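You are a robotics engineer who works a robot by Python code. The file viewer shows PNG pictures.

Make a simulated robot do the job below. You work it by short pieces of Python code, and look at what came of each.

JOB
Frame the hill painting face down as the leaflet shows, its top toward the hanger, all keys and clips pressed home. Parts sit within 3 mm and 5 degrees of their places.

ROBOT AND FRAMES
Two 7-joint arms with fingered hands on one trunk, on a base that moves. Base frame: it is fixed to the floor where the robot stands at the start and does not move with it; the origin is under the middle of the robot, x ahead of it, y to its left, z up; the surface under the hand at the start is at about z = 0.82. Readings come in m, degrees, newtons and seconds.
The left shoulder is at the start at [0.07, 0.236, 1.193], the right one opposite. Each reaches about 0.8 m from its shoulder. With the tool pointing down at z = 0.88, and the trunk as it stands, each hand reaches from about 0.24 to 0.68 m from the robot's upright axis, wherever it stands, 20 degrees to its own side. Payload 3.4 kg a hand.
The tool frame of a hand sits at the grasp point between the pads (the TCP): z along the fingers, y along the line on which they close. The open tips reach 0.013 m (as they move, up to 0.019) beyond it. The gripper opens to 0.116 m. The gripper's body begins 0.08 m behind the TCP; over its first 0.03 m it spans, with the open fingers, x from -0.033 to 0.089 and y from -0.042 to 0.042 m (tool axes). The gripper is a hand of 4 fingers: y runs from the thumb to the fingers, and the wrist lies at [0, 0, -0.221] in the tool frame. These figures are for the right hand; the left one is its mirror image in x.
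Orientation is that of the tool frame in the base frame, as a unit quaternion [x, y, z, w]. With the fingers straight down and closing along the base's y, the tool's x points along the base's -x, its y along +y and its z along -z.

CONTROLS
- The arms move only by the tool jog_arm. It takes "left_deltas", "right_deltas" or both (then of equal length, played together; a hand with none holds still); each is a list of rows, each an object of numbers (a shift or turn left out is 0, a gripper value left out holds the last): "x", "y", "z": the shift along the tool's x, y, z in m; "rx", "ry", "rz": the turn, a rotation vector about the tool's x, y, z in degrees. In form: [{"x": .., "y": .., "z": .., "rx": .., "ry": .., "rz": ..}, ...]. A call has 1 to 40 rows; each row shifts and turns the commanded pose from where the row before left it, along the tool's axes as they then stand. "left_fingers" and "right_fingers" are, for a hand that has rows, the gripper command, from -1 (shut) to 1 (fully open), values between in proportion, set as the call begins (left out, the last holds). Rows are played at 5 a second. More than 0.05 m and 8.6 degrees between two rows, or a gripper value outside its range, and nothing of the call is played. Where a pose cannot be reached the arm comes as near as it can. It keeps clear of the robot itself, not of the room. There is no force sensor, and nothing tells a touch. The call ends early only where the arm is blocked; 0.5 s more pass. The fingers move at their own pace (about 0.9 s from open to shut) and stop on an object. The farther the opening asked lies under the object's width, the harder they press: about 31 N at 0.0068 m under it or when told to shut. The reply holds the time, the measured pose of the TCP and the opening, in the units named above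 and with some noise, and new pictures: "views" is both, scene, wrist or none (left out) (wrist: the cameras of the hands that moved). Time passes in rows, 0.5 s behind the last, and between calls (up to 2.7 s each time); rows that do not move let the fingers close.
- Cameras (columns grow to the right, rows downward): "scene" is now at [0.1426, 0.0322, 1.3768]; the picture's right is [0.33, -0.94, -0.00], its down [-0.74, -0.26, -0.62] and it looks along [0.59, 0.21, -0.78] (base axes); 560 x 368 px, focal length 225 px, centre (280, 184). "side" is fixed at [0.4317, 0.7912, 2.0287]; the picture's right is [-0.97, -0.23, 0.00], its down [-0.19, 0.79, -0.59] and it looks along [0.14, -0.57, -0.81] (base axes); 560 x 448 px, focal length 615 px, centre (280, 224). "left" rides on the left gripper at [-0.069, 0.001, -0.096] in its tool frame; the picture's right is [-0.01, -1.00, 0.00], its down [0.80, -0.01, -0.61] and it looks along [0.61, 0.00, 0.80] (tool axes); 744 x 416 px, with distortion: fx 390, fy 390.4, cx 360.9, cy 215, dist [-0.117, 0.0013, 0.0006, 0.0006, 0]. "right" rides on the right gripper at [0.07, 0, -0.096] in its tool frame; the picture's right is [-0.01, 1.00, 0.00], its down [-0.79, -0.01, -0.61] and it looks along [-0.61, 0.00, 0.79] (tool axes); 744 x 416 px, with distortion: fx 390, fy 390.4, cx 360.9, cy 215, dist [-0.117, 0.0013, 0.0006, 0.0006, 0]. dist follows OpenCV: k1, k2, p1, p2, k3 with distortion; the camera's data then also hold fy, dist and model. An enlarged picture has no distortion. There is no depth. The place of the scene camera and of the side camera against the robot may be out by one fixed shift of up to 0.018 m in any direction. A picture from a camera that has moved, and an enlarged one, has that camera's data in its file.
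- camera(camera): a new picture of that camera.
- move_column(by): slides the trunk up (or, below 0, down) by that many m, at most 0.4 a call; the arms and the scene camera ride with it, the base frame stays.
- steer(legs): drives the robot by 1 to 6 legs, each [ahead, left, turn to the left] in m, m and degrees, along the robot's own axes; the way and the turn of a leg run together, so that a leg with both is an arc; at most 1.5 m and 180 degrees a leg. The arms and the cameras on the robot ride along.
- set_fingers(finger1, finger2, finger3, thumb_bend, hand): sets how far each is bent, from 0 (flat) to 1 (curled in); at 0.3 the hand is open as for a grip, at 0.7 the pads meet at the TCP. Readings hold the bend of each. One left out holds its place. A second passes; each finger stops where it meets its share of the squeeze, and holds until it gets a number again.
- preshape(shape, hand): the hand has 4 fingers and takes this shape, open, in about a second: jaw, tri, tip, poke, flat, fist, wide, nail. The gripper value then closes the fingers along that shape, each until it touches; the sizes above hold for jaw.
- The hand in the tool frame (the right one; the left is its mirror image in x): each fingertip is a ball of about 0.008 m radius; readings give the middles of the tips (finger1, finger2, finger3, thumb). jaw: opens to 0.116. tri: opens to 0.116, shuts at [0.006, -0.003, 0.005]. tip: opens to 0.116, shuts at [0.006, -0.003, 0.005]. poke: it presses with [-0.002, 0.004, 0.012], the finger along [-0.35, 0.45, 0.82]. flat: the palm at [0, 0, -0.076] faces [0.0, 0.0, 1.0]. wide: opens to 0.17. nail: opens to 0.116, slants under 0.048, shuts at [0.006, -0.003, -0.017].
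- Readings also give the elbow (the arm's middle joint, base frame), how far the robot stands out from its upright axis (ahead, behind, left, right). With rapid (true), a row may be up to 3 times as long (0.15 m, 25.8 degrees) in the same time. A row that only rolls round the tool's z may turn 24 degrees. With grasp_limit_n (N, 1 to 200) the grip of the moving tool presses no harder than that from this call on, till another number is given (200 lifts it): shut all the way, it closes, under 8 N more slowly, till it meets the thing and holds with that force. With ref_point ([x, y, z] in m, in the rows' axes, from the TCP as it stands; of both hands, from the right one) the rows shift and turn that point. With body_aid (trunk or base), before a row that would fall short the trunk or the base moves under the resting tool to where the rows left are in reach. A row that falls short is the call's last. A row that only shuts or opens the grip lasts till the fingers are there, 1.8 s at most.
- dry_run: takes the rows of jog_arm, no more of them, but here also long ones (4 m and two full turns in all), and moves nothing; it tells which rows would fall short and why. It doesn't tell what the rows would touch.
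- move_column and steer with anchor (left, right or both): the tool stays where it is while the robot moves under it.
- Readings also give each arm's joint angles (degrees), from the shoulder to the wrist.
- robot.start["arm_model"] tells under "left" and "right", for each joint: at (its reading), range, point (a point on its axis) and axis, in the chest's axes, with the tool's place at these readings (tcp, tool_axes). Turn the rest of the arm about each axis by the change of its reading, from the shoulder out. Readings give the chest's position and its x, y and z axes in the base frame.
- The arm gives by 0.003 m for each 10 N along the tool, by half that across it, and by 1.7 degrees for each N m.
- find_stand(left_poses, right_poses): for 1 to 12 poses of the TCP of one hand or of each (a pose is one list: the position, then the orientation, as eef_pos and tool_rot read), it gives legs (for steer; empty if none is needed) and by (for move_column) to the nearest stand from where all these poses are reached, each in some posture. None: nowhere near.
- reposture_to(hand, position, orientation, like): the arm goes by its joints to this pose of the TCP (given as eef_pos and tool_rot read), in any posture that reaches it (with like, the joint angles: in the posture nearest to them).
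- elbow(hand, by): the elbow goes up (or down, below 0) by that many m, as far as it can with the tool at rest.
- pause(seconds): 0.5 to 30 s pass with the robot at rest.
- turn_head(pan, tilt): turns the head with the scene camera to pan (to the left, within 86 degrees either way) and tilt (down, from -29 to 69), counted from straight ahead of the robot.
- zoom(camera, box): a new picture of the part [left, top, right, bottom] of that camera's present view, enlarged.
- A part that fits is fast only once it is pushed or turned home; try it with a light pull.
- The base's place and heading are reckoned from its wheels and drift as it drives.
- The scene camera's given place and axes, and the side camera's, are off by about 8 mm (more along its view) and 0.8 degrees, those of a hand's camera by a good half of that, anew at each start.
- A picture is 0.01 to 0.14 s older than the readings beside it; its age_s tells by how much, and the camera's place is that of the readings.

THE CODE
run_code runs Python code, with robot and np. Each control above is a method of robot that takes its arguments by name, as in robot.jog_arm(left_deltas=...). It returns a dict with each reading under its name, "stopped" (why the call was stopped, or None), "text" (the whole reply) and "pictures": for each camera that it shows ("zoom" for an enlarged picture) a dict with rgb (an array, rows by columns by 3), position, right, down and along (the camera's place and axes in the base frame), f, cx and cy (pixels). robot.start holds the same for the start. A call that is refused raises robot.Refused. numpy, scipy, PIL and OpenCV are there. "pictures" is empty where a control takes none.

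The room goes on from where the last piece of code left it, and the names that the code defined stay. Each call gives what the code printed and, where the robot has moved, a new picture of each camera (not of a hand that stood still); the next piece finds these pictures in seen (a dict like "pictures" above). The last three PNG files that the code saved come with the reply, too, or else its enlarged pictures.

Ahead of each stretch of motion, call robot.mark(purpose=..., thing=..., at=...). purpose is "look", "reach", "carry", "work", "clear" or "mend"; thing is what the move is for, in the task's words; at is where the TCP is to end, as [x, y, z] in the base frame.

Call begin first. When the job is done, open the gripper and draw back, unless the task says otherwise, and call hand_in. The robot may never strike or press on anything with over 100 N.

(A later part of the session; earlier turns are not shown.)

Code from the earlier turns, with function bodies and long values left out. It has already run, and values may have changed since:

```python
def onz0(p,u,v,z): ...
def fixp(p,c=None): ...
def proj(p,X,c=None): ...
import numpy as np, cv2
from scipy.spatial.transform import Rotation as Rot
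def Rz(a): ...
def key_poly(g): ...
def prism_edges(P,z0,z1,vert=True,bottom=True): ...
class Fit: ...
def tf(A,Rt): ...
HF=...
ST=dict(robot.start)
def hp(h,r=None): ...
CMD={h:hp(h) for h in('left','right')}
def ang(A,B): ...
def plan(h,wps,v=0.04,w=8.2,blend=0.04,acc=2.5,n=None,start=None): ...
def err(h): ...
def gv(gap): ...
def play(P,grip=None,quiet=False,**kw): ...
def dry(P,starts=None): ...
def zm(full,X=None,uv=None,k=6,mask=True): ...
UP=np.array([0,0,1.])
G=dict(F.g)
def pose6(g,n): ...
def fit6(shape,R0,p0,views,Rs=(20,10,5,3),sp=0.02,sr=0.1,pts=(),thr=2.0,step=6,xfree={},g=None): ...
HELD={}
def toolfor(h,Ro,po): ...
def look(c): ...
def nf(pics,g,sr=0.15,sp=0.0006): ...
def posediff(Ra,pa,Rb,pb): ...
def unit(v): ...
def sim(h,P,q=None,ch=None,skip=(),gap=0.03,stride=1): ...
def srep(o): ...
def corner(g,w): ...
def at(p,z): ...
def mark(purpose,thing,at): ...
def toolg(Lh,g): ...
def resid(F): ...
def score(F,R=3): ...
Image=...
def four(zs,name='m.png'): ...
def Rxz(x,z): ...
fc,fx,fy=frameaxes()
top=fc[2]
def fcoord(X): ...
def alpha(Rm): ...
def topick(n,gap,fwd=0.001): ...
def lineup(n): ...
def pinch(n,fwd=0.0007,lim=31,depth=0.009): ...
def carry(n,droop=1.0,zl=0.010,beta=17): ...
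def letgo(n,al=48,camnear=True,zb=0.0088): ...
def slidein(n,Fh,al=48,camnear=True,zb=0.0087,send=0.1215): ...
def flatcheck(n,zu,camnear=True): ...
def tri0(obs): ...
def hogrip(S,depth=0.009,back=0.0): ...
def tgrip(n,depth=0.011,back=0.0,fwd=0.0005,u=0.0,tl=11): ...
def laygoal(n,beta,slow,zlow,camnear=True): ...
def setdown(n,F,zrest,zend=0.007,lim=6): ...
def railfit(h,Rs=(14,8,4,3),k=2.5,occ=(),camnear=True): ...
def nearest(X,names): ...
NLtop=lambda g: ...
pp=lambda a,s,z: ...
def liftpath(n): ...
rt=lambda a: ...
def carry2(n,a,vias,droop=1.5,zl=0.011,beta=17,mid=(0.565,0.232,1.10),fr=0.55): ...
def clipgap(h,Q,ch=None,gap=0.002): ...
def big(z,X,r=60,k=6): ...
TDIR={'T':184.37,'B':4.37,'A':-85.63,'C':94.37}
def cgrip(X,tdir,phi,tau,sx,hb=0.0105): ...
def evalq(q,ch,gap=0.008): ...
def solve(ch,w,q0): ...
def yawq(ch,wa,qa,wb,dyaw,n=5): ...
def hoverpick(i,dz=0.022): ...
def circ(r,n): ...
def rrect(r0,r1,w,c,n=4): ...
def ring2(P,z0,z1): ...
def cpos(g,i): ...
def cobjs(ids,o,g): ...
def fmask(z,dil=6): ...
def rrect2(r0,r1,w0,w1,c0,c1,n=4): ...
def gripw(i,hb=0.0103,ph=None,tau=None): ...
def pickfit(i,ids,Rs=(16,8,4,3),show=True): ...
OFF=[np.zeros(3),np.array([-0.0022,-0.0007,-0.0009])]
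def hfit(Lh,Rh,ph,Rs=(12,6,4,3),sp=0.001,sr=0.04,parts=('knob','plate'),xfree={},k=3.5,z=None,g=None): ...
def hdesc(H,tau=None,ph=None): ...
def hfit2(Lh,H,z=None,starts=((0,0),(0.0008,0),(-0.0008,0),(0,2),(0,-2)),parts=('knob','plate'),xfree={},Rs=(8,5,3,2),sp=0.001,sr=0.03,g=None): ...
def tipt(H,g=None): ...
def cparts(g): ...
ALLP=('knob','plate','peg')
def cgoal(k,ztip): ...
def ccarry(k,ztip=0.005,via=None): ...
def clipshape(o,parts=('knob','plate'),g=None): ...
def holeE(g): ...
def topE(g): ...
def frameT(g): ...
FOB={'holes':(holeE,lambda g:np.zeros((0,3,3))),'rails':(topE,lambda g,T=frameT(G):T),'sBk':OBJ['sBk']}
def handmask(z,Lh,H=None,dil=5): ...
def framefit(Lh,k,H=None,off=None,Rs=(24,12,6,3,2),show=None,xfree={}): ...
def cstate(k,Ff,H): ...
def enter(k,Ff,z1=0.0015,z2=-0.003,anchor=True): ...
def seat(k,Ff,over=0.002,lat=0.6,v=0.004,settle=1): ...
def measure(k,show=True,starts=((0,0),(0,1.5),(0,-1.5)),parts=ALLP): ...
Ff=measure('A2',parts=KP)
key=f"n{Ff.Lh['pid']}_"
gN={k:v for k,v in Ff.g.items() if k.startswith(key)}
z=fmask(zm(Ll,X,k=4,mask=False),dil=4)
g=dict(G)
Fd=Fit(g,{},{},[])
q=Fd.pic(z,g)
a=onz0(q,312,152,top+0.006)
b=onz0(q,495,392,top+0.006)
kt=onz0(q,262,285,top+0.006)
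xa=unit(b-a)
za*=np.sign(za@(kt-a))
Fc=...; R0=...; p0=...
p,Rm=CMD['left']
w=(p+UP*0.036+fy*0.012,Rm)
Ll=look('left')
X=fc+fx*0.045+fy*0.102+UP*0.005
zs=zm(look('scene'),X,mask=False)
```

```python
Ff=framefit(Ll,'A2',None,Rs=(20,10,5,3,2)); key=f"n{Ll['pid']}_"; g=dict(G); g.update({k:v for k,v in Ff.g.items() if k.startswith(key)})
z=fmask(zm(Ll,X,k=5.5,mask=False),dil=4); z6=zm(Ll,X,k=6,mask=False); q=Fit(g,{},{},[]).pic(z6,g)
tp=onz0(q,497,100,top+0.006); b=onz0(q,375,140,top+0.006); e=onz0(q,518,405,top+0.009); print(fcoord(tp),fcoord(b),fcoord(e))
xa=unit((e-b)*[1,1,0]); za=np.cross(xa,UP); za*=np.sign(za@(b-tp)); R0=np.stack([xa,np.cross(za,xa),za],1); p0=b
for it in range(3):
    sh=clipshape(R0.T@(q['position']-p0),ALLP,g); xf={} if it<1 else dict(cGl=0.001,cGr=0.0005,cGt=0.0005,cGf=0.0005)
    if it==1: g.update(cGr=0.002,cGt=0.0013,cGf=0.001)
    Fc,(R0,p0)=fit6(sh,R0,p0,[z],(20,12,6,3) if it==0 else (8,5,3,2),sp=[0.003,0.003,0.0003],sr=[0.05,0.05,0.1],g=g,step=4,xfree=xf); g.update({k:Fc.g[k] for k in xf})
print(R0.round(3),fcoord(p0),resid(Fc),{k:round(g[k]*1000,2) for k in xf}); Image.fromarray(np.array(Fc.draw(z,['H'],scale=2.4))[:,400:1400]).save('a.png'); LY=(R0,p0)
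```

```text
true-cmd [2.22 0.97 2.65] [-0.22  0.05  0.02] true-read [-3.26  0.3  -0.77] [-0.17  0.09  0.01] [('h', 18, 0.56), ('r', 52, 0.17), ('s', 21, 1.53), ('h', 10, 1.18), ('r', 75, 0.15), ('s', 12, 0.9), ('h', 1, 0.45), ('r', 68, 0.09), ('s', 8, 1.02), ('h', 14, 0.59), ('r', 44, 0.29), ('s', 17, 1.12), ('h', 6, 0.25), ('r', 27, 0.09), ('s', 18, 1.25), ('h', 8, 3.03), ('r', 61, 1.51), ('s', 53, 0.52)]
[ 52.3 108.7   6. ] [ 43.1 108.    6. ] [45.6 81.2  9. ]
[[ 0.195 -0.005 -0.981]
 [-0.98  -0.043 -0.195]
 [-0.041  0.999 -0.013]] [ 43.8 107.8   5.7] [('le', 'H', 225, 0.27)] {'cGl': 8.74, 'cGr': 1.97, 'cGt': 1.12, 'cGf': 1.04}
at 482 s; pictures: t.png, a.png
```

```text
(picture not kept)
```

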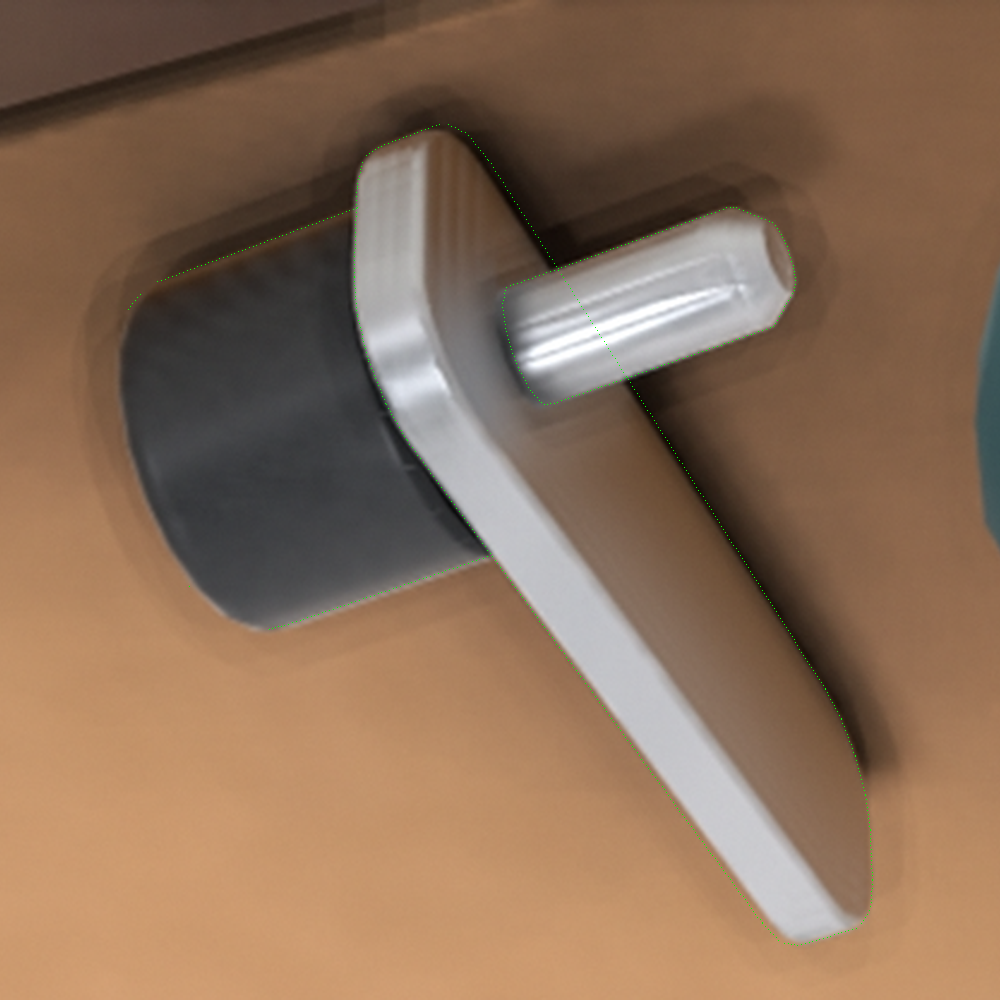

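```python
G.update(cGl=0.0088,cGr=0.00197,cGt=0.0011,cGf=0.001,cPt=0.0026)
print(G['ka'],G['kb'],G['kc'])
def lygrip(LY,hb=0.0090,zc=0.0107,lean=2.0):
    R0,p0=LY; a=unit(-R0[:,2]*[1,1,0]); Rm=Rxz(a,-UP)@Rot.from_rotvec([0,-np.radians(lean),0]).as_matrix(); X=at(p0+R0[:,2]*zc,top+hb)
    return X-Rm@[0.019,0,0.005],Rm
wp=lygrip(LY); print(wp[0],wp[1].round(2),[fcoord(wp[0]+wp[1]@[s,0,0.005]) for s in(0.019,-0.019)])
HL=(wp[1].T@LY[0],wp[1].T@(LY[1]-wp[0])); HELD['left']=HL
def cgoalg(k,ztip,gam_=0.0):
    Rg=Rz(np.radians(TDIR[k[0]]))@Rot.from_rotvec([np.radians(gam_),0,0]).as_matrix(); return Rg,HF[k](G)+UP*ztip+Rg[:,2]*G['cGl']
p,Rm=CMD['left']; P1=plan('left',[(wp[0]+UP*0.03,wp[1]),wp],v=0.03); o1=sim('left',P1,gap=0.018); print(len(P1),srep(o1),dry({'left':P1}))
for k in('B2','B1'):
    wi=toolfor('left',*cgoalg(k,0.004,11)); print(k,wi[0],wi[1].round(2),alpha(wi[1]),ang(wp[1],wi[1]))
    P2=plan('left',[(wp[0]+UP*0.04,wp[1]),(wi[0]+UP*0.035,wi[1]),wi],v=0.03,start=wp); o=sim('left',P1+P2,gap=0.01); print(len(P2),srep(o),dry({'left':P1+P2})); print(o['Q'][len(P1)::3].round(0))
```

```text
0.0035 0.0069 0.01
[0.4293 0.1696 0.8548] [[ 0.98  0.19 -0.03]
 [ 0.19 -0.98 -0.01]
 [-0.03  0.   -1.  ]] [array([ 33.2, 106.5,   9. ]), array([ -4.5, 101.9,  10.3])]
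18 ({'e': 0.0, 'lim': 14.877, 'table': 0.056}, [-28.0, 25.0, 0.0, 123.0, 24.0, -94.0, -43.0]) every row is in reach
B2 [0.3197 0.1186 0.8834] [[-0.01  0.99  0.12]
 [ 0.14  0.12 -0.98]
 [-0.99  0.01 -0.14]] 8.235734878075013 111.13676557069225
18 ({'e': 0.0, 'self': 0.068, 'lim': 7.796, 'table': 0.021}, [-35.0, -14.0, 43.0, 95.0, 88.0, -105.0, -33.0]) every row is in reach
[[ -28.   25.    1.  124.   24.  -95.  -43.]
 [ -29.   20.   11.  128.   37. -103.  -40.]
 [ -31.   11.   23.  124.   53. -104.  -38.]
 [ -33.    2.   32.  118.   67. -105.  -35.]
 [ -36.   -7.   39.  111.   79. -106.  -31.]
 [ -37.  -15.   43.  101.   89. -106.  -30.]]
B1 [ 0.3289 -0.001   0.8834] [[-0.01  0.99  0.12]
 [ 0.14  0.12 -0.98]
 [-0.99  0.01 -0.14]] 8.235734878075013 111.13676557069225
18 ({'e': 0.0, 'self': 0.012, 'lim': 0.01, 'table': 0.021}, [-37.0, -22.0, 27.0, 101.0, 81.0, -90.0, -32.0]) every row is in reach
[[ -28.   25.    1.  124.   24.  -95.  -43.]
 [ -27.   20.    8.  128.   35. -103.  -38.]
 [ -28.    9.   16.  125.   48. -104.  -33.]
 [ -31.   -2.   22.  121.   59. -101.  -29.]
 [ -35.  -14.   26.  116.   69.  -98.  -27.]
 [ -39.  -23.   26.  107.   80.  -91.  -28.]]
at 482 s; pictures: scene, side
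```

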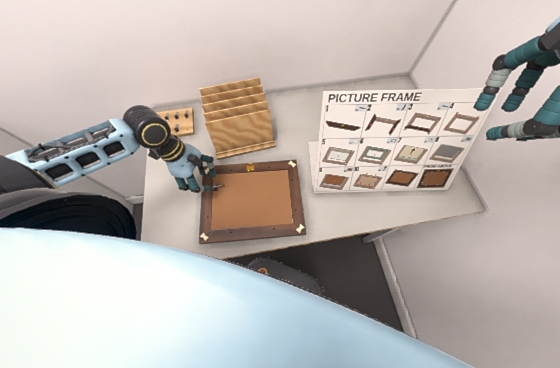

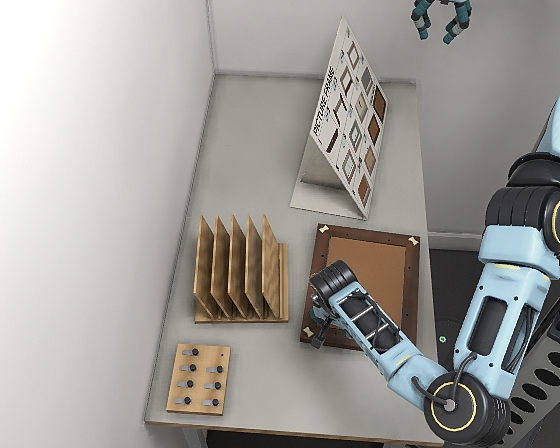

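```python
CMD['left']=(Ff.t,Ff.Rt); mark('mend','clip (pick it up from the backing)',wp[0])
P=plan('left',[(wp[0]+UP*0.035,wp[1]),(wp[0]+UP*0.016,wp[1])],v=0.03,blend=0.01); print(len(P),dry({'left':P}))
play({'left':P+[P[-1]]},{'left':gv(0.019)},quiet=True,grasp_limit_n=8); print(err('left'),ST['left_fingertips'],ST['time_s'])
def framefit2(Lh,spots,H=None,Rs=(24,12,6,3,2),show=None,extra=None):
    vs=[]
    for X,kk in spots:
        u,v=proj(Lh,X)[0]
        if -20<u<764 and -20<v<436 and (X-Lh['position'])@Lh['along']>0.03: vs.append((handmask(zm(Lh,X,k=kk,mask=False),Lh,H),['holes','rails','sBk']))
    best=None; key=f"n{Lh['pid']}_"
    for p in ([CMD['left'][0],hp('left')[0]+OFF[1]]):
        g=dict(G); fr=nf([Lh],g,0.25,0.002); pri={a_:0. for a_ in fr}
        for i in range(3): g[key+str(i+3)]=(p-Lh['tcp'])[i]; pri[key+str(i+3)]=((hp('left')[0]+OFF[1]+CMD['left'][0])/2-Lh['tcp'])[i]
        F=Fit(g,fr,FOB,vs,prior=pri); F.run(Rs,step=9); F.sc=score(F)
        if best is None or F.sc>best.sc: best=F
    F=best; F.t,F.Rt=toolg(Lh,F.g); F.vs=vs; F.Lh=Lh; F.gN=dict(G); F.gN.update({k:v for k,v in F.g.items() if k.startswith(key)})
    print('true-cmd',*posediff(CMD['left'][1],CMD['left'][0],F.Rt,F.t),'true-read',*posediff(hp('left')[1],hp('left')[0],F.Rt,F.t),[(r[1][0],r[2],r[3]) for r in resid(F)])
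    if show: four([np.array(F.draw(z,nn,scale=1)) for z,nn in vs[:show]])
    return F
fp=lambda x,y,z=0:fc+fx*x/1000+fy*y/1000+UP*z/1000
OFF[1]=np.array([-0.0027,-0.0003,0.0])
def lyfit(LY):
    Ll=look('left'); Ff=framefit2(Ll,[(fp(-40,132),3),(fp(-5,135),3),(fp(48,128),3.5),(fp(100,110),3),(fp(100,40),3)])
    z=fmask(zm(Ll,LY[1]+LY[0]@[0.006,0,0.003],k=4.5,mask=False),dil=4); R0,p0=LY; o=Fit(Ff.gN,{},{},[]).pic(z,Ff.gN)['position']
    sh=clipshape(R0.T@(o-p0),ALLP); Fc,(R0,p0)=fit6(sh,R0,p0,[z],(14,8,4,3,2),sp=[0.002,0.002,0.0002],sr=[0.01,0.01,0.05],g=Ff.gN,step=4)
    print('clip',fcoord(p0),R0[:,0].round(3),resid(Fc),'ball in clip',(R0.T@(Ff.t+Ff.Rt@[0.019,0,0.005]-p0)*1000).round(2))
    four([np.array(Fc.draw(z,['H'],scale=1))]+[np.array(Ff.draw(z_,nn,scale=1)) for z_,nn in Ff.vs[:3]]); return Ff,(R0,p0)
Ff,LY2=lyfit(LY)
```

```text
18 every row is in reach
(array([ 3.9046, -0.8911, -1.4321]), array([ 0.5693, -0.1046,  0.0017])) [[-0.0196, 0.0175, 0.0043], [0.0187, 0.0177, 0.0055], [0.0188, -0.0174, 0.0052], [-0.0192, -0.0178, 0.0051]] 486.5
true-cmd [ 5.04  0.39 -3.81] [0.61 0.3  0.25] true-read [ 1.14  1.28 -2.37] [0.04 0.41 0.25] [('r', 32, 0.07), ('s', 16, 0.04), ('r', 28, 0.1), ('s', 14, 0.09), ('r', 38, 0.68), ('s', 32, 0.23), ('r', 56, 0.37), ('s', 22, 0.26), ('r', 18, 0.68), ('s', 9, 0.19)]
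clip [ 44.9 108.3   5.6] [ 0.213 -0.976 -0.04 ] [('le', 'H', 133, 0.42)] ball in clip [ 0.08 15.66  6.49]
at 486 s; pictures: scene, left, side, t.png, m.png
```

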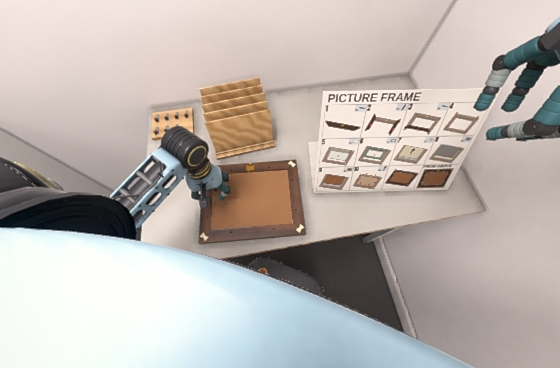

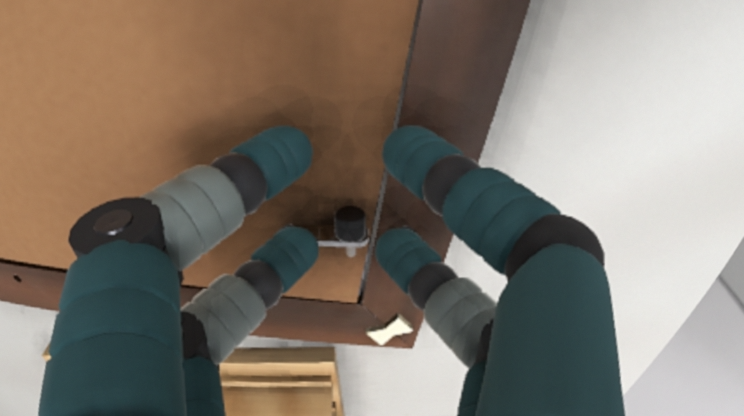

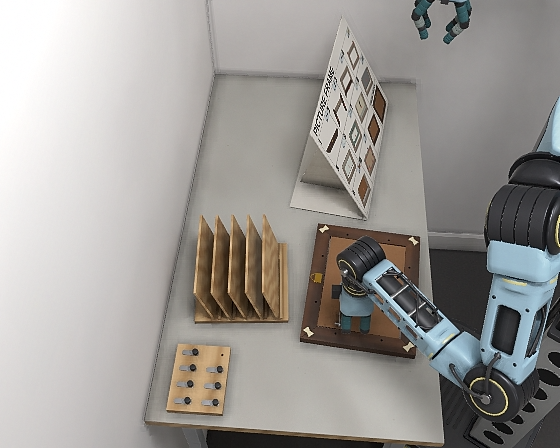

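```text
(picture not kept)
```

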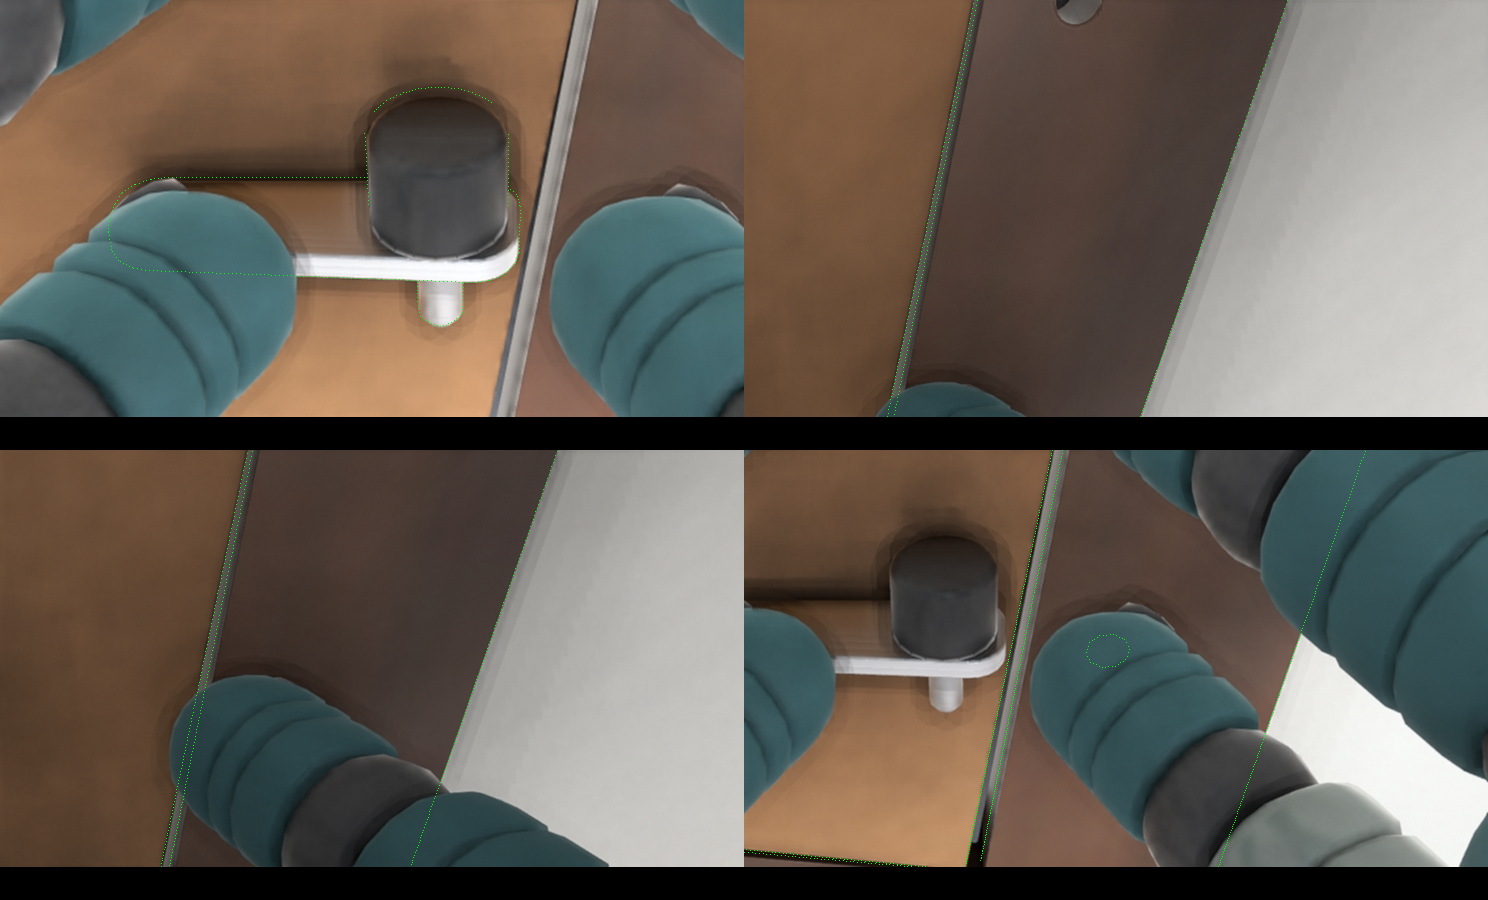

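```python
KP2=key_poly(G); KG={}
for w,(a,b) in {'FL':(1,1),'FR':(1,-1),'NL':(-1,1),'NR':(-1,-1)}.items():
    c=corner(G,w); d=unit(-(fx*a+fy*b)); X=at(c,top)+d*G['s']; KG['K'+w+'x'],KG['K'+w+'y']=X[:2]; KG['K'+w+'t']=np.arctan2(d[1],d[0])+np.pi/2; print(w,fcoord(at(c,top)),fcoord(X))
G.update(KG); G['Kh']=0.0019; G['Ksh']=0.0001
def keyE(g):
    E=[]; P=key_poly(g)
    for w in('FL','FR','NL','NR'): E.append(tf(prism_edges(P,0,g['Kh'],vert=False,bottom=False),(Rz(g['K'+w+'t']),np.array([g['K'+w+'x'],g['K'+w+'y'],top]))))
    return np.concatenate(E)
FOB['keys']=(keyE,lambda g:np.zeros((0,3,3)))
D=look('side'); S=look('scene'); vs=[(handmask(zm(c,np.array([G['K'+w+'x'],G['K'+w+'y'],top])*0.8+0.2*fc,mask=False),None),['keys','holes','rails']) for c in(D,S) for w in('FL','FR','NL','NR')]
g=dict(G); fr=nf([v[0] for v in vs],g,0.2,0.002); F=Fit(g,fr,FOB,[(z,['holes','rails']) for z,_ in vs]); F.run((8,4,3),step=10); g=F.g
F=Fit(g,{k:(0.0005 if k[-1]!='t' else 0.02) for k in KG},FOB,[(z,['keys']) for z,_ in vs]); F.run((4,3,2),step=4); print({k:round((F.g[k]-KG[k])*(1000 if k[-1]!='t' else 57.3),2) for k in KG},resid(F))
four([np.array(F.draw(z,n,scale=1)) for z,n in vs[:6]])
```

```text
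FL [104.3 134.2   0. ] [ 88.4 118.2   0. ]
FR [ 104.3 -134.     0. ] [  88.4 -118.1    0. ]
NL [-103.8  134.2    0. ] [-87.9 118.3   0. ]
NR [-103.9 -134.     0. ] [ -88.  -118.1    0. ]
{'KFLx': np.float64(-0.02), 'KFLy': np.float64(-0.03), 'KFLt': np.float64(-0.01), 'KFRx': np.float64(-0.08), 'KFRy': np.float64(0.08), 'KFRt': np.float64(0.01), 'KNLx': np.float64(0.01), 'KNLy': np.float64(0.04), 'KNLt': np.float64(0.06), 'KNRx': np.float64(0.03), 'KNRy': np.float64(0.01), 'KNRt': np.float64(-0.04)} [('si', 'keys', 9, 1.04), ('si', 'keys', 6, 1.54), ('si', 'keys', 9, 1.53), ('si', 'keys', 9, 0.85), ('sc', 'keys', 5, 0.69), ('sc', 'keys', 8, 1.01), ('sc', 'keys', 7, 0.67)]
at 486 s; pictures: t.png, m.png
```

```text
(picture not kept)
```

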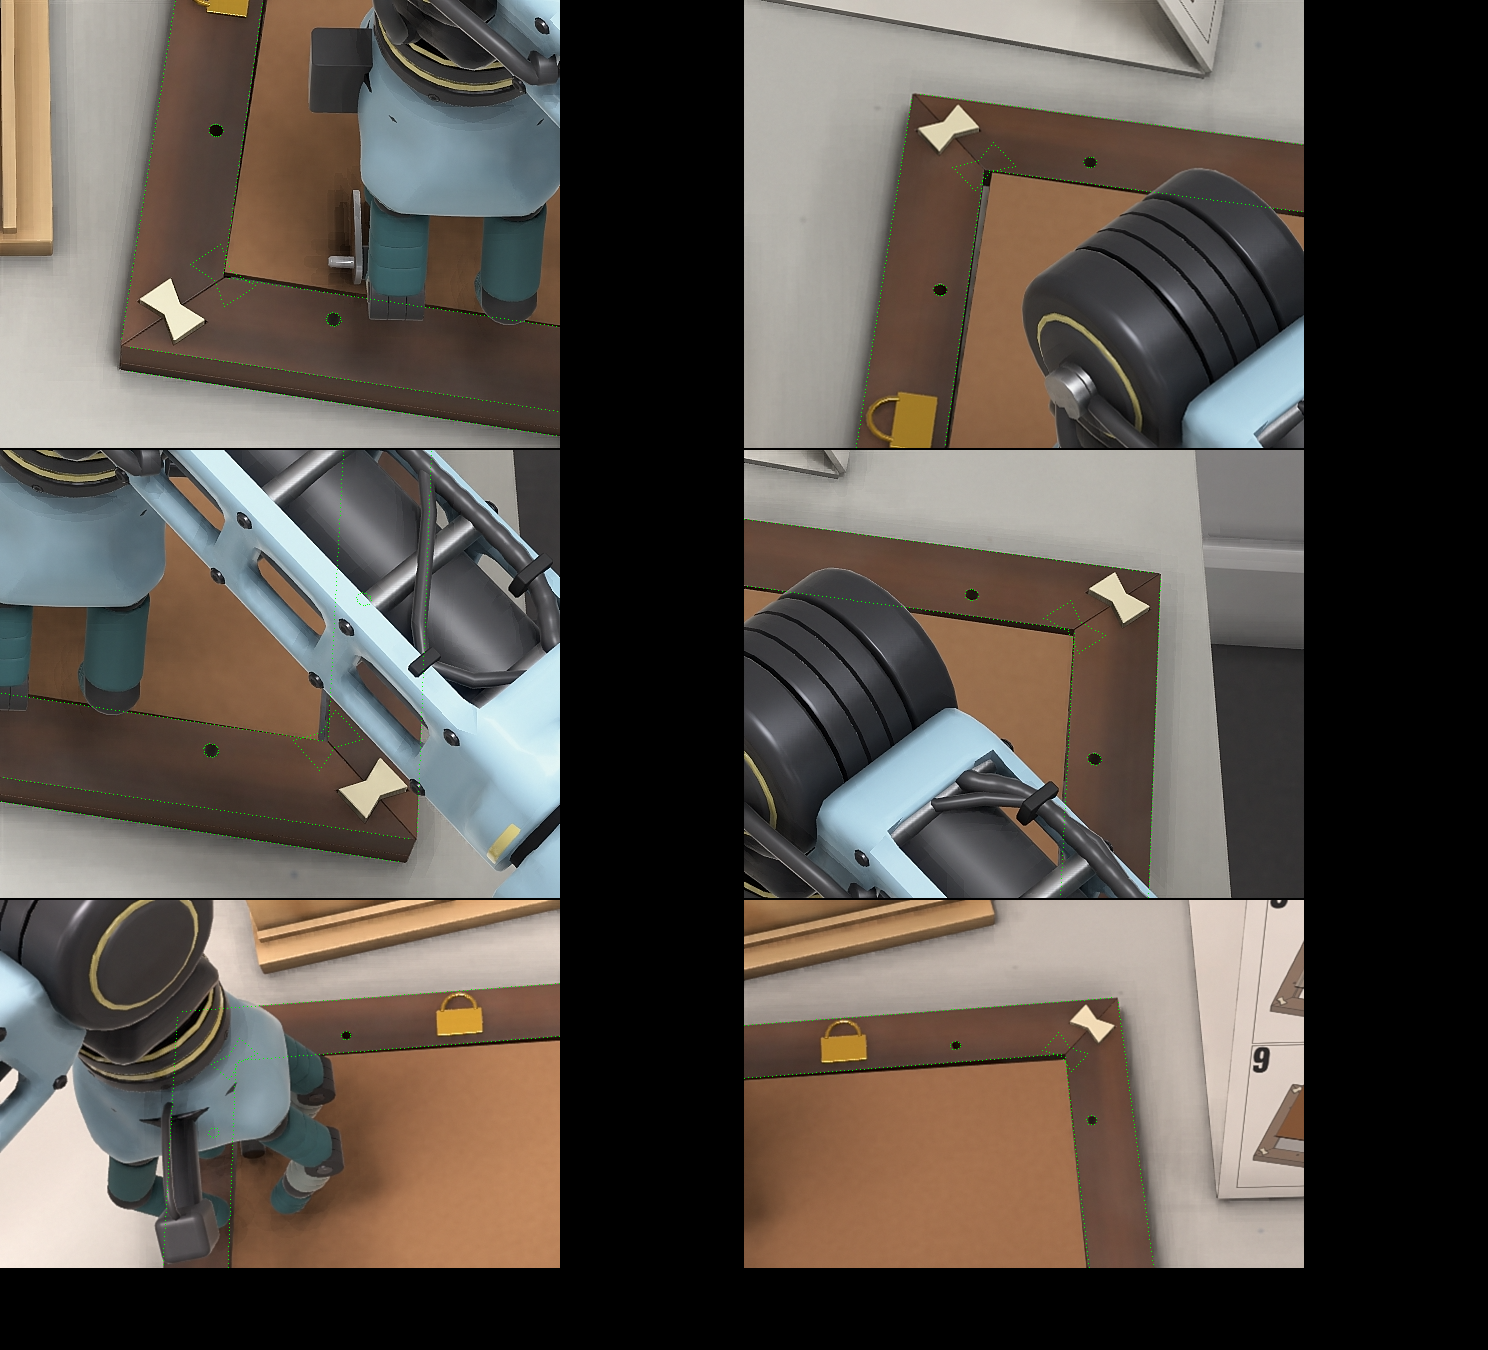

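```python
for w in('FL','FR','NL','NR'): KG['K'+w+'x'],KG['K'+w+'y']=corner(G,w)[:2]
g.update(KG); G.update(KG)
F=Fit(g,{k:(0.0005 if k[-1]!='t' else 0.02) for k in KG},FOB,[(z,['keys']) for z,_ in vs]); F.run((4,3,2),step=4); print({k:round(float((F.g[k]-KG[k])*(1000 if k[-1]!='t' else 57.3)),2) for k in KG},resid(F)); G.update({k:F.g[k] for k in KG})
def outE(g): return topE(g).reshape(4,3,2,3)[:,:2].reshape(-1,2,3)
FOB['outer']=(outE,FOB['rails'][1])
def framefit2(Lh,spots,H=None,Rs=(24,12,6,3,2),show=None,names=('holes','outer','keys')):
    vs=[]
    for X,kk in spots:
        u,v=proj(Lh,X)[0]
        if -20<u<764 and -30<v<436 and (X-Lh['position'])@Lh['along']>0.03: vs.append((handmask(zm(Lh,X,k=kk,mask=False),Lh,H),list(names)))
    best=None; key=f"n{Lh['pid']}_"; d=unit(Lh['along']); r0=hp('left')[0]+OFF[1]
    for p in (CMD['left'][0],r0,r0+d*0.002,r0-d*0.002):
        g=dict(G); fr=nf([Lh],g,0.2,0.0015); pri={a_:0. for a_ in fr}
        for i in range(3): g[key+str(i+3)]=(p-Lh['tcp'])[i]; pri[key+str(i+3)]=(r0-Lh['tcp'])[i]
        F=Fit(g,fr,FOB,vs,prior=pri); F.run(Rs,step=7); F.sc=score(F)
        if best is None or F.sc>best.sc: best=F
    F=best; F.t,F.Rt=toolg(Lh,F.g); F.vs=vs; F.Lh=Lh; F.gN=dict(G); F.gN.update({k:v for k,v in F.g.items() if k.startswith(key)})
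    print('true-cmd',*posediff(CMD['left'][1],CMD['left'][0],F.Rt,F.t),'true-read',*posediff(hp('left')[1],hp('left')[0],F.Rt,F.t),[(r[1][0],r[2],r[3]) for r in resid(F)],'sd',[round(F.sd[key+str(i)]*1000,2) for i in(3,4,5)])
    if show: four([np.array(F.draw(z,nn,scale=1)) for z,nn in vs[:show]])
    return F
def lyfit(LY):
    Ll=look('left'); Ff=framefit2(Ll,[(fp(-40,132),3),(fp(104,130),4),(fp(100,-50),3),(fp(-5,135),3),(fp(100,40),3)])
    z=fmask(zm(Ll,LY[1]+LY[0]@[0.006,0,0.003],k=4.5,mask=False),dil=4); o=Fit(Ff.gN,{},{},[]).pic(z,Ff.gN)['position']; best=None
    for dx in(0,0.001,-0.001):
        R0,p0=LY; sh=clipshape(R0.T@(o-p0),ALLP); Fc,pose_=fit6(sh,R0,p0+fx*dx,[z],(8,4,3,2),sp=[0.001,0.001,0.0002],sr=[0.01,0.01,0.05],g=Ff.gN,step=4); Fc.sc=score(Fc); Fc.pose=pose_
        if best is None or Fc.sc>best.sc: best=Fc
    Fc=best; R0,p0=Fc.pose
    print('clip',fcoord(p0),R0[:,0].round(3),resid(Fc),'ball in clip',(R0.T@(Ff.t+Ff.Rt@[0.019,0,0.005]-p0)*1000).round(2),'ball',fcoord(Ff.t+Ff.Rt@[0.019,0,0.005]))
    four([np.array(Fc.draw(z,['H'],scale=1))]+[np.array(Ff.draw(z_,nn+['rails'],scale=1)) for z_,nn in Ff.vs[:3]]); return Ff,(R0,p0)
Ff,LY2=lyfit(LY)
```

```text
{'KFLx': -0.12, 'KFLy': -0.07, 'KFLt': 0.31, 'KFRx': -0.08, 'KFRy': -0.16, 'KFRt': -0.1, 'KNLx': -0.44, 'KNLy': -0.28, 'KNLt': 0.86, 'KNRx': -0.36, 'KNRy': -0.66, 'KNRt': -0.18} [('si', 'keys', 45, 0.11), ('si', 'keys', 37, 0.15), ('si', 'keys', 46, 0.21), ('si', 'keys', 38, 0.22), ('sc', 'keys', 24, 0.73), ('sc', 'keys', 26, 0.2), ('sc', 'keys', 34, 0.14), ('sc', 'keys', 34, 0.07)]
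true-cmd [ 1.09 -0.77 -1.72] [0.58 0.02 0.11] true-read [-2.81  0.12 -0.29] [0.01 0.12 0.11] [('h', 8, 0.18), ('o', 16, 0.04), ('o', 30, 0.15), ('k', 73, 1.74), ('h', 8, 0.34), ('o', 8, 0.08), ('o', 15, 0.05), ('o', 9, 0.39)] sd [np.float64(0.12), np.float64(0.12), np.float64(0.23)]
clip [ 42.9 107.5   5.8] [ 0.213 -0.976 -0.035] [('le', 'H', 108, 0.56)] ball in clip [-0.04 17.8   8.28] ball [ 34.3 105.7  23.3]
at 486 s; pictures: t.png, m.png
```

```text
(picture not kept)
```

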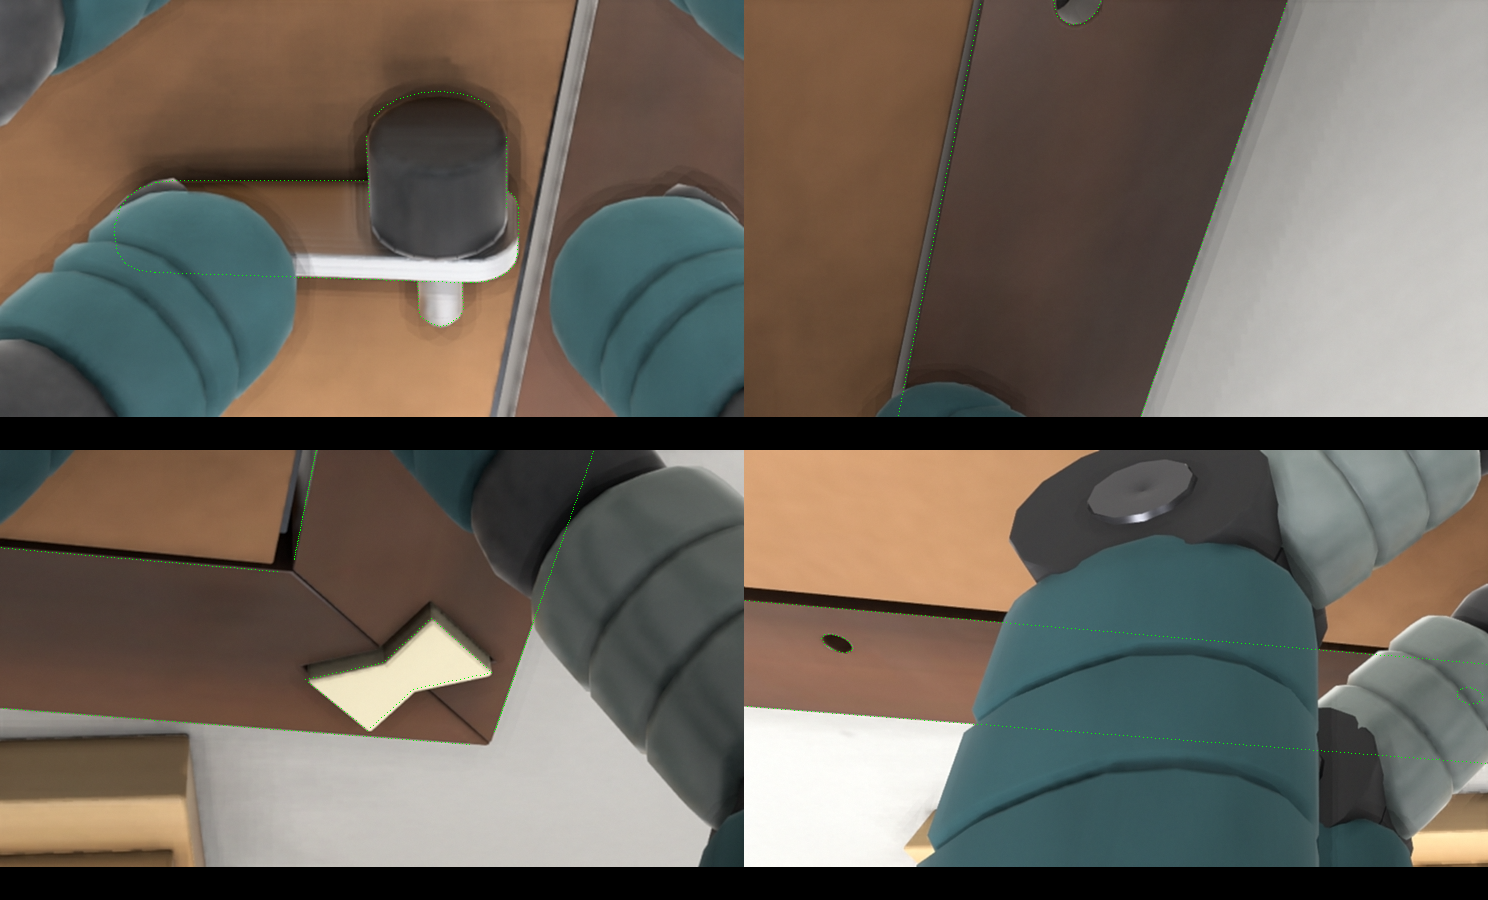

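```python
LY=(LY2[0],(LY2[1]+LY[1])/2); wp=lygrip(LY,hb=0.0089,zc=0.0108); CMD['left']=(Ff.t,Ff.Rt)
P=plan('left',[(wp[0]+UP*0.010,wp[1]),wp],v=0.006,blend=0.003); play({'left':P+[wp]},quiet=True); print(len(P),err('left'),ST['left_fingertips'],ST['time_s'])
Ff,LY2=lyfit(LY)
```

```text
5 (array([1.8915, 1.0506, 1.2679]), array([-0.0158,  0.1904,  0.0295])) [[-0.0196, 0.0175, 0.0043], [0.0187, 0.0177, 0.0055], [0.0188, -0.0174, 0.0052], [-0.0192, -0.0178, 0.0051]] 487.8
true-cmd [-0.04  0.91  0.74] [0.08 0.08 0.11] true-read [-1.93 -0.14 -0.53] [ 0.09 -0.11  0.08] [('h', 25, 0.71), ('o', 15, 0.03), ('o', 36, 0.17), ('k', 69, 1.66), ('h', 8, 0.36), ('o', 10, 0.09), ('o', 12, 0.02), ('o', 10, 0.17)] sd [np.float64(0.08), np.float64(0.11), np.float64(0.21)]
clip [ 42.7 107.5   5.8] [ 0.209 -0.977 -0.036] [('le', 'H', 88, 0.4)] ball in clip [-1.06  4.09  9.82] ball [ 32.7 107.1   9.6]
at 488 s; pictures: scene, left, side, t.png, m.png
```

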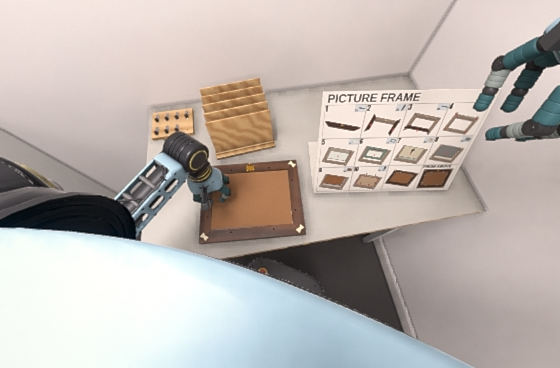

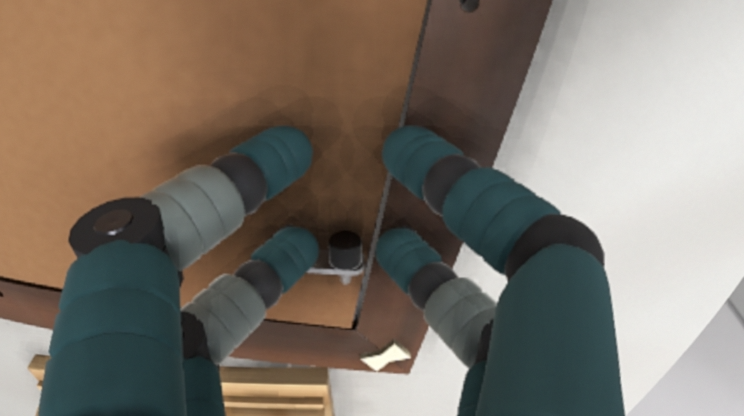

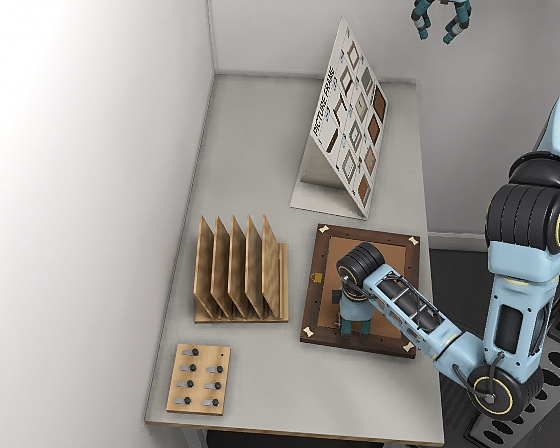

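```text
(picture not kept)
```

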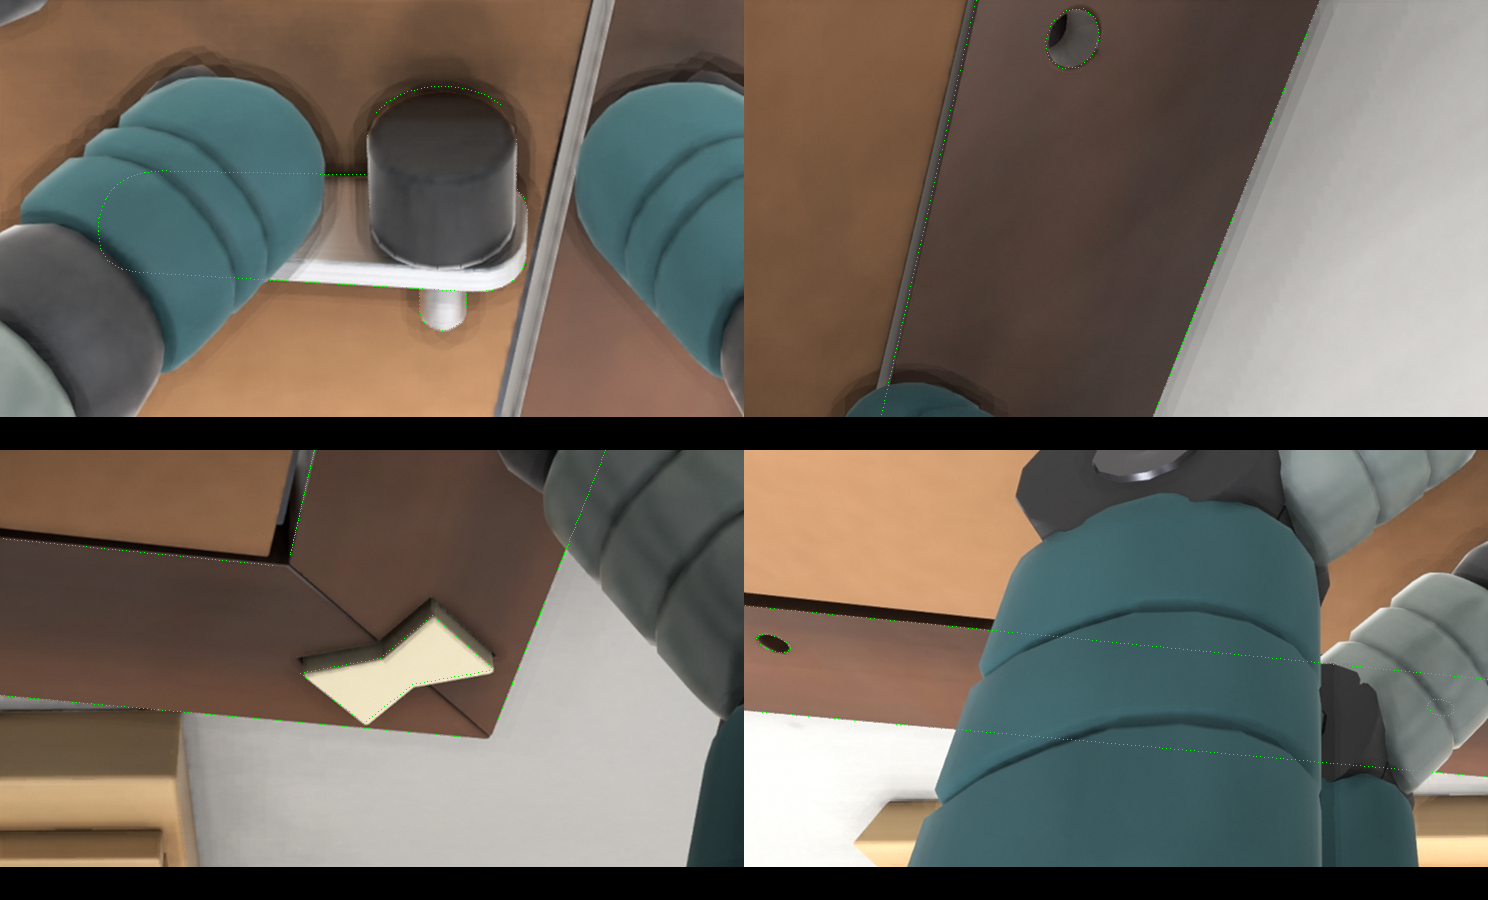

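```python
zA=z; LhB=Ff.Lh; zB=fmask(zm(LhB,LY2[1]+LY2[0]@[0.003,0,0.003],k=6,mask=False),dil=4); gg=dict(Ff.gN); print(zA['pid'],zA['rgb'].shape)
def clipshape2(o,parts,g):
    E,T=clipshape(o,parts,g); return E,(lambda g_:T(g_)*[0.96,0.96,0.97])
qA=fixp(zA); RA=LY[0]; pA=fp(43.8,107.8,5.7)+np.array([3.26,-0.3,0.77])/1000
for n,(R_,p_) in dict(U=(RA,pA),V=LY2).items(): gg.update({n+'R0':R_,n+'rx':0.,n+'ry':0.,n+'rz':0.,n+'px':p_[0],n+'py':p_[1],n+'pz':p_[2]})
gg.update(cKh=0.0121,cPt=0.0025,cGl=0.009)
for it in range(2):
    ob={}
    for n,zz in(('U',zA),('V',zB)):
        R_,p_=pose6(gg,n); sh=clipshape2(R_.T@(Fit(gg,{},{},[]).pic(zz,gg)['position']-p_),ALLP,gg); ob[n]=((lambda g,sh=sh,n=n:tf(sh[0](g),pose6(g,n))),(lambda g,sh=sh,n=n:tf(sh[1](g),pose6(g,n))))
    fr={n+a:(0.02 if a[0]=='r' else 0.001) for n in 'UV' for a in('rx','ry','rz','px','py','pz')}; fr['Vpz']=0.0002; fr['Upz']=0.0003
    if it: fr.update({k:0.0003 for k in('cKh','cKf','cPt','cPe','cGl','cPr','cPv','cPw','cGt','cGf')}); fr.update(cKr=0.0001,cPf=0.0002)
    F=Fit(gg,fr,ob,[(zA,['U']),(zB,['V'])]); F.run((14,7,4,3) if not it else (5,4,3,2),step=4); gg=F.g
print({k:round(gg[k]*1000,2) for k in fr if k[0]=='c'},resid(F),fcoord(pose6(gg,'V')[1]),(pose6(gg,'V')[0].T@(Ff.t+Ff.Rt@[0.019,0,0.005]-pose6(gg,'V')[1])*1000).round(2))
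Image.fromarray(np.concatenate([np.array(F.draw(zA,['U'],scale=2.2))[:,400:1300],np.array(F.draw(zB,['V'],scale=2.2))[:,400:1300]],1)).save('a.png')
```

```text
left243 (417, 744, 3)
{'cKh': 12.01, 'cKf': 1.32, 'cPt': 2.46, 'cPe': 0.42, 'cGl': 8.96, 'cPr': 6.98, 'cPv': 5.87, 'cPw': 5.13, 'cGt': 1.13, 'cGf': 1.03, 'cKr': 5.95, 'cPf': 28.17} [('le', 'U', 68, 0.54), ('le', 'V', 182, 0.2)] [ 42.8 107.5   5.8] [-1.07  4.06  9.96]
at 488 s; pictures: t.png, a.png
```

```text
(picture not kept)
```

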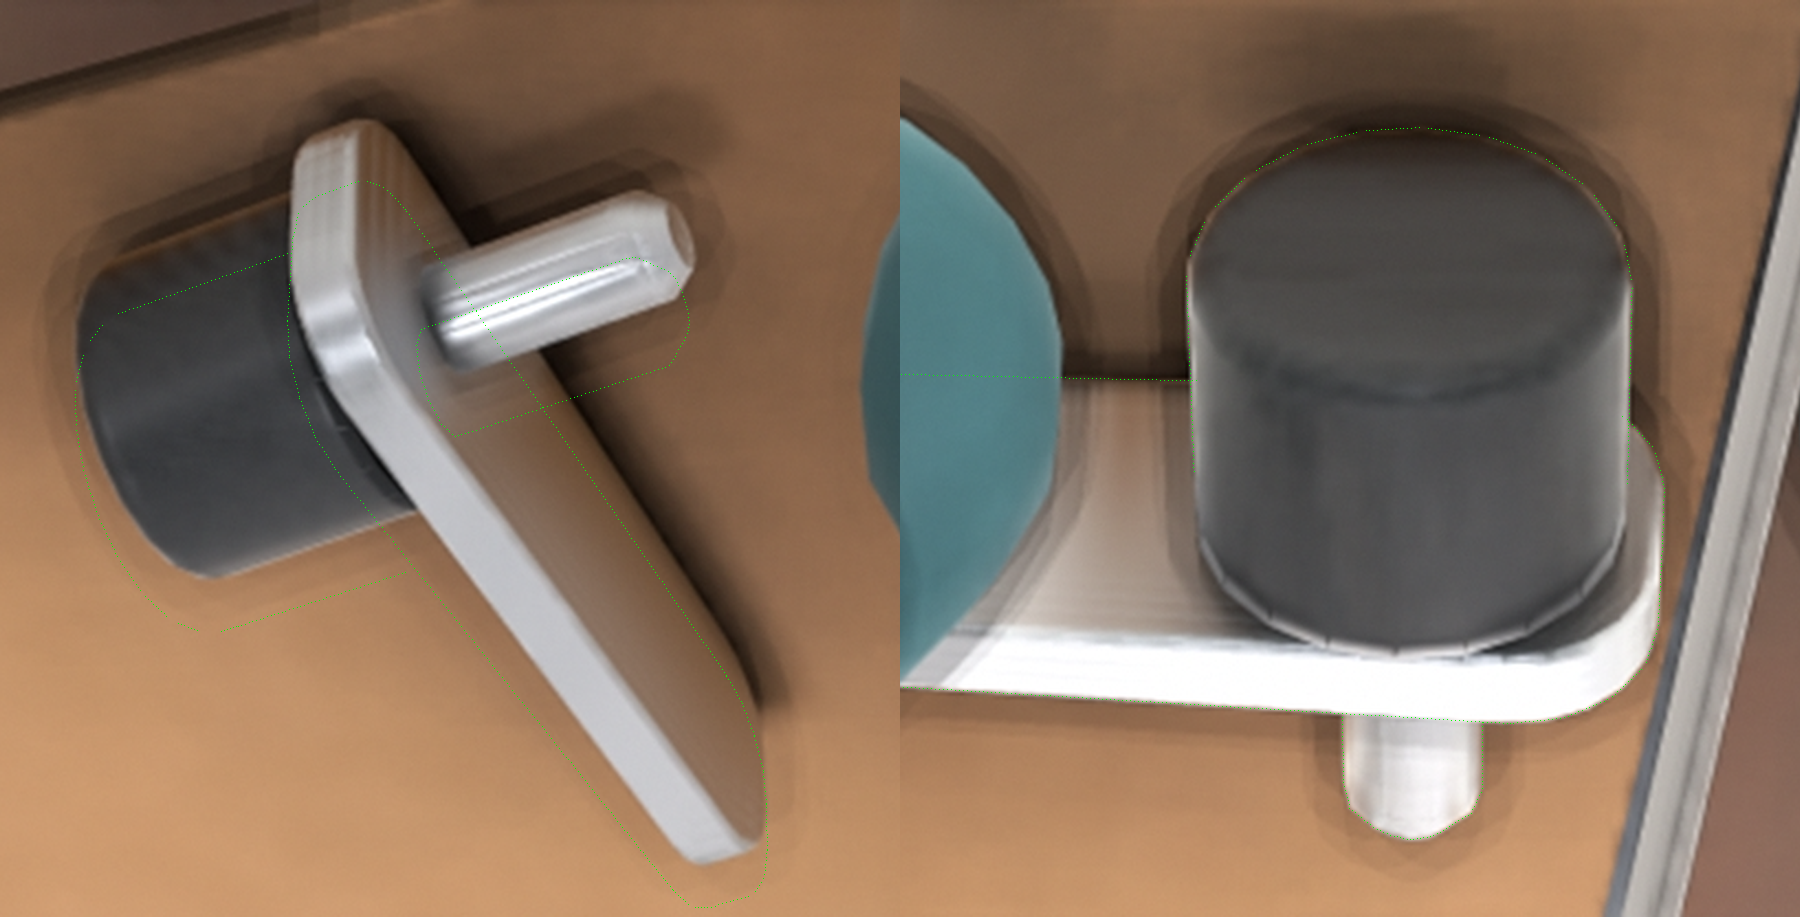

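```python
R_,p_=pose6(gg,'U'); p_=p_-qA['down']*0.0022; gg.update(UR0=R_,Urx=0.,Ury=0.,Urz=0.,Upx=p_[0],Upy=p_[1],Upz=p_[2])
for it in range(2):
    ob={}
    for n,zz in(('U',zA),('V',zB)):
        R_,p_=pose6(gg,n); sh=clipshape2(R_.T@(Fit(gg,{},{},[]).pic(zz,gg)['position']-p_),ALLP,gg); ob[n]=((lambda g,sh=sh,n=n:tf(sh[0](g),pose6(g,n))),(lambda g,sh=sh,n=n:tf(sh[1](g),pose6(g,n))))
    fr={n+a:(0.02 if a[0]=='r' else 0.002) for n in 'UV' for a in('rx','ry','rz','px','py','pz')}; fr['Vpz']=0.0002
    if it: fr.update({k:0.0003 for k in('cKh','cKf','cPt','cPe','cGl','cPr','cPv','cPw','cGt','cGf','cPc','cPd')}); fr.update(cKr=0.0001,cPf=0.0001)
    F=Fit(gg,fr,ob,[(zA,['U']),(zB,['V'])]); F.run((14,7,4,3) if not it else (5,4,3,2),step=4); gg=F.g
print({k:round(gg[k]*1000,2) for k in fr if k[0]=='c'},resid(F),fcoord(pose6(gg,'V')[1]),(pose6(gg,'V')[0].T@(Ff.t+Ff.Rt@[0.019,0,0.005]-pose6(gg,'V')[1])*1000).round(2))
Image.fromarray(np.concatenate([np.array(F.draw(zA,['U'],scale=2.2))[:,400:1300],np.array(F.draw(zB,['V'],scale=2.2))[:,400:1300]],1)).save('a.png')
```

```text
{'cKh': 11.97, 'cKf': 1.21, 'cPt': 2.49, 'cPe': 0.42, 'cGl': 9.07, 'cPr': 6.99, 'cPv': 5.85, 'cPw': 5.07, 'cGt': 1.14, 'cGf': 1.05, 'cPc': 3.98, 'cPd': 3.95, 'cKr': 5.94, 'cPf': 28.18} [('le', 'U', 258, 0.12), ('le', 'V', 188, 0.2)] [ 42.8 107.5   5.7] [-1.05  3.99  9.98]
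at 488 s; pictures: a.png
```

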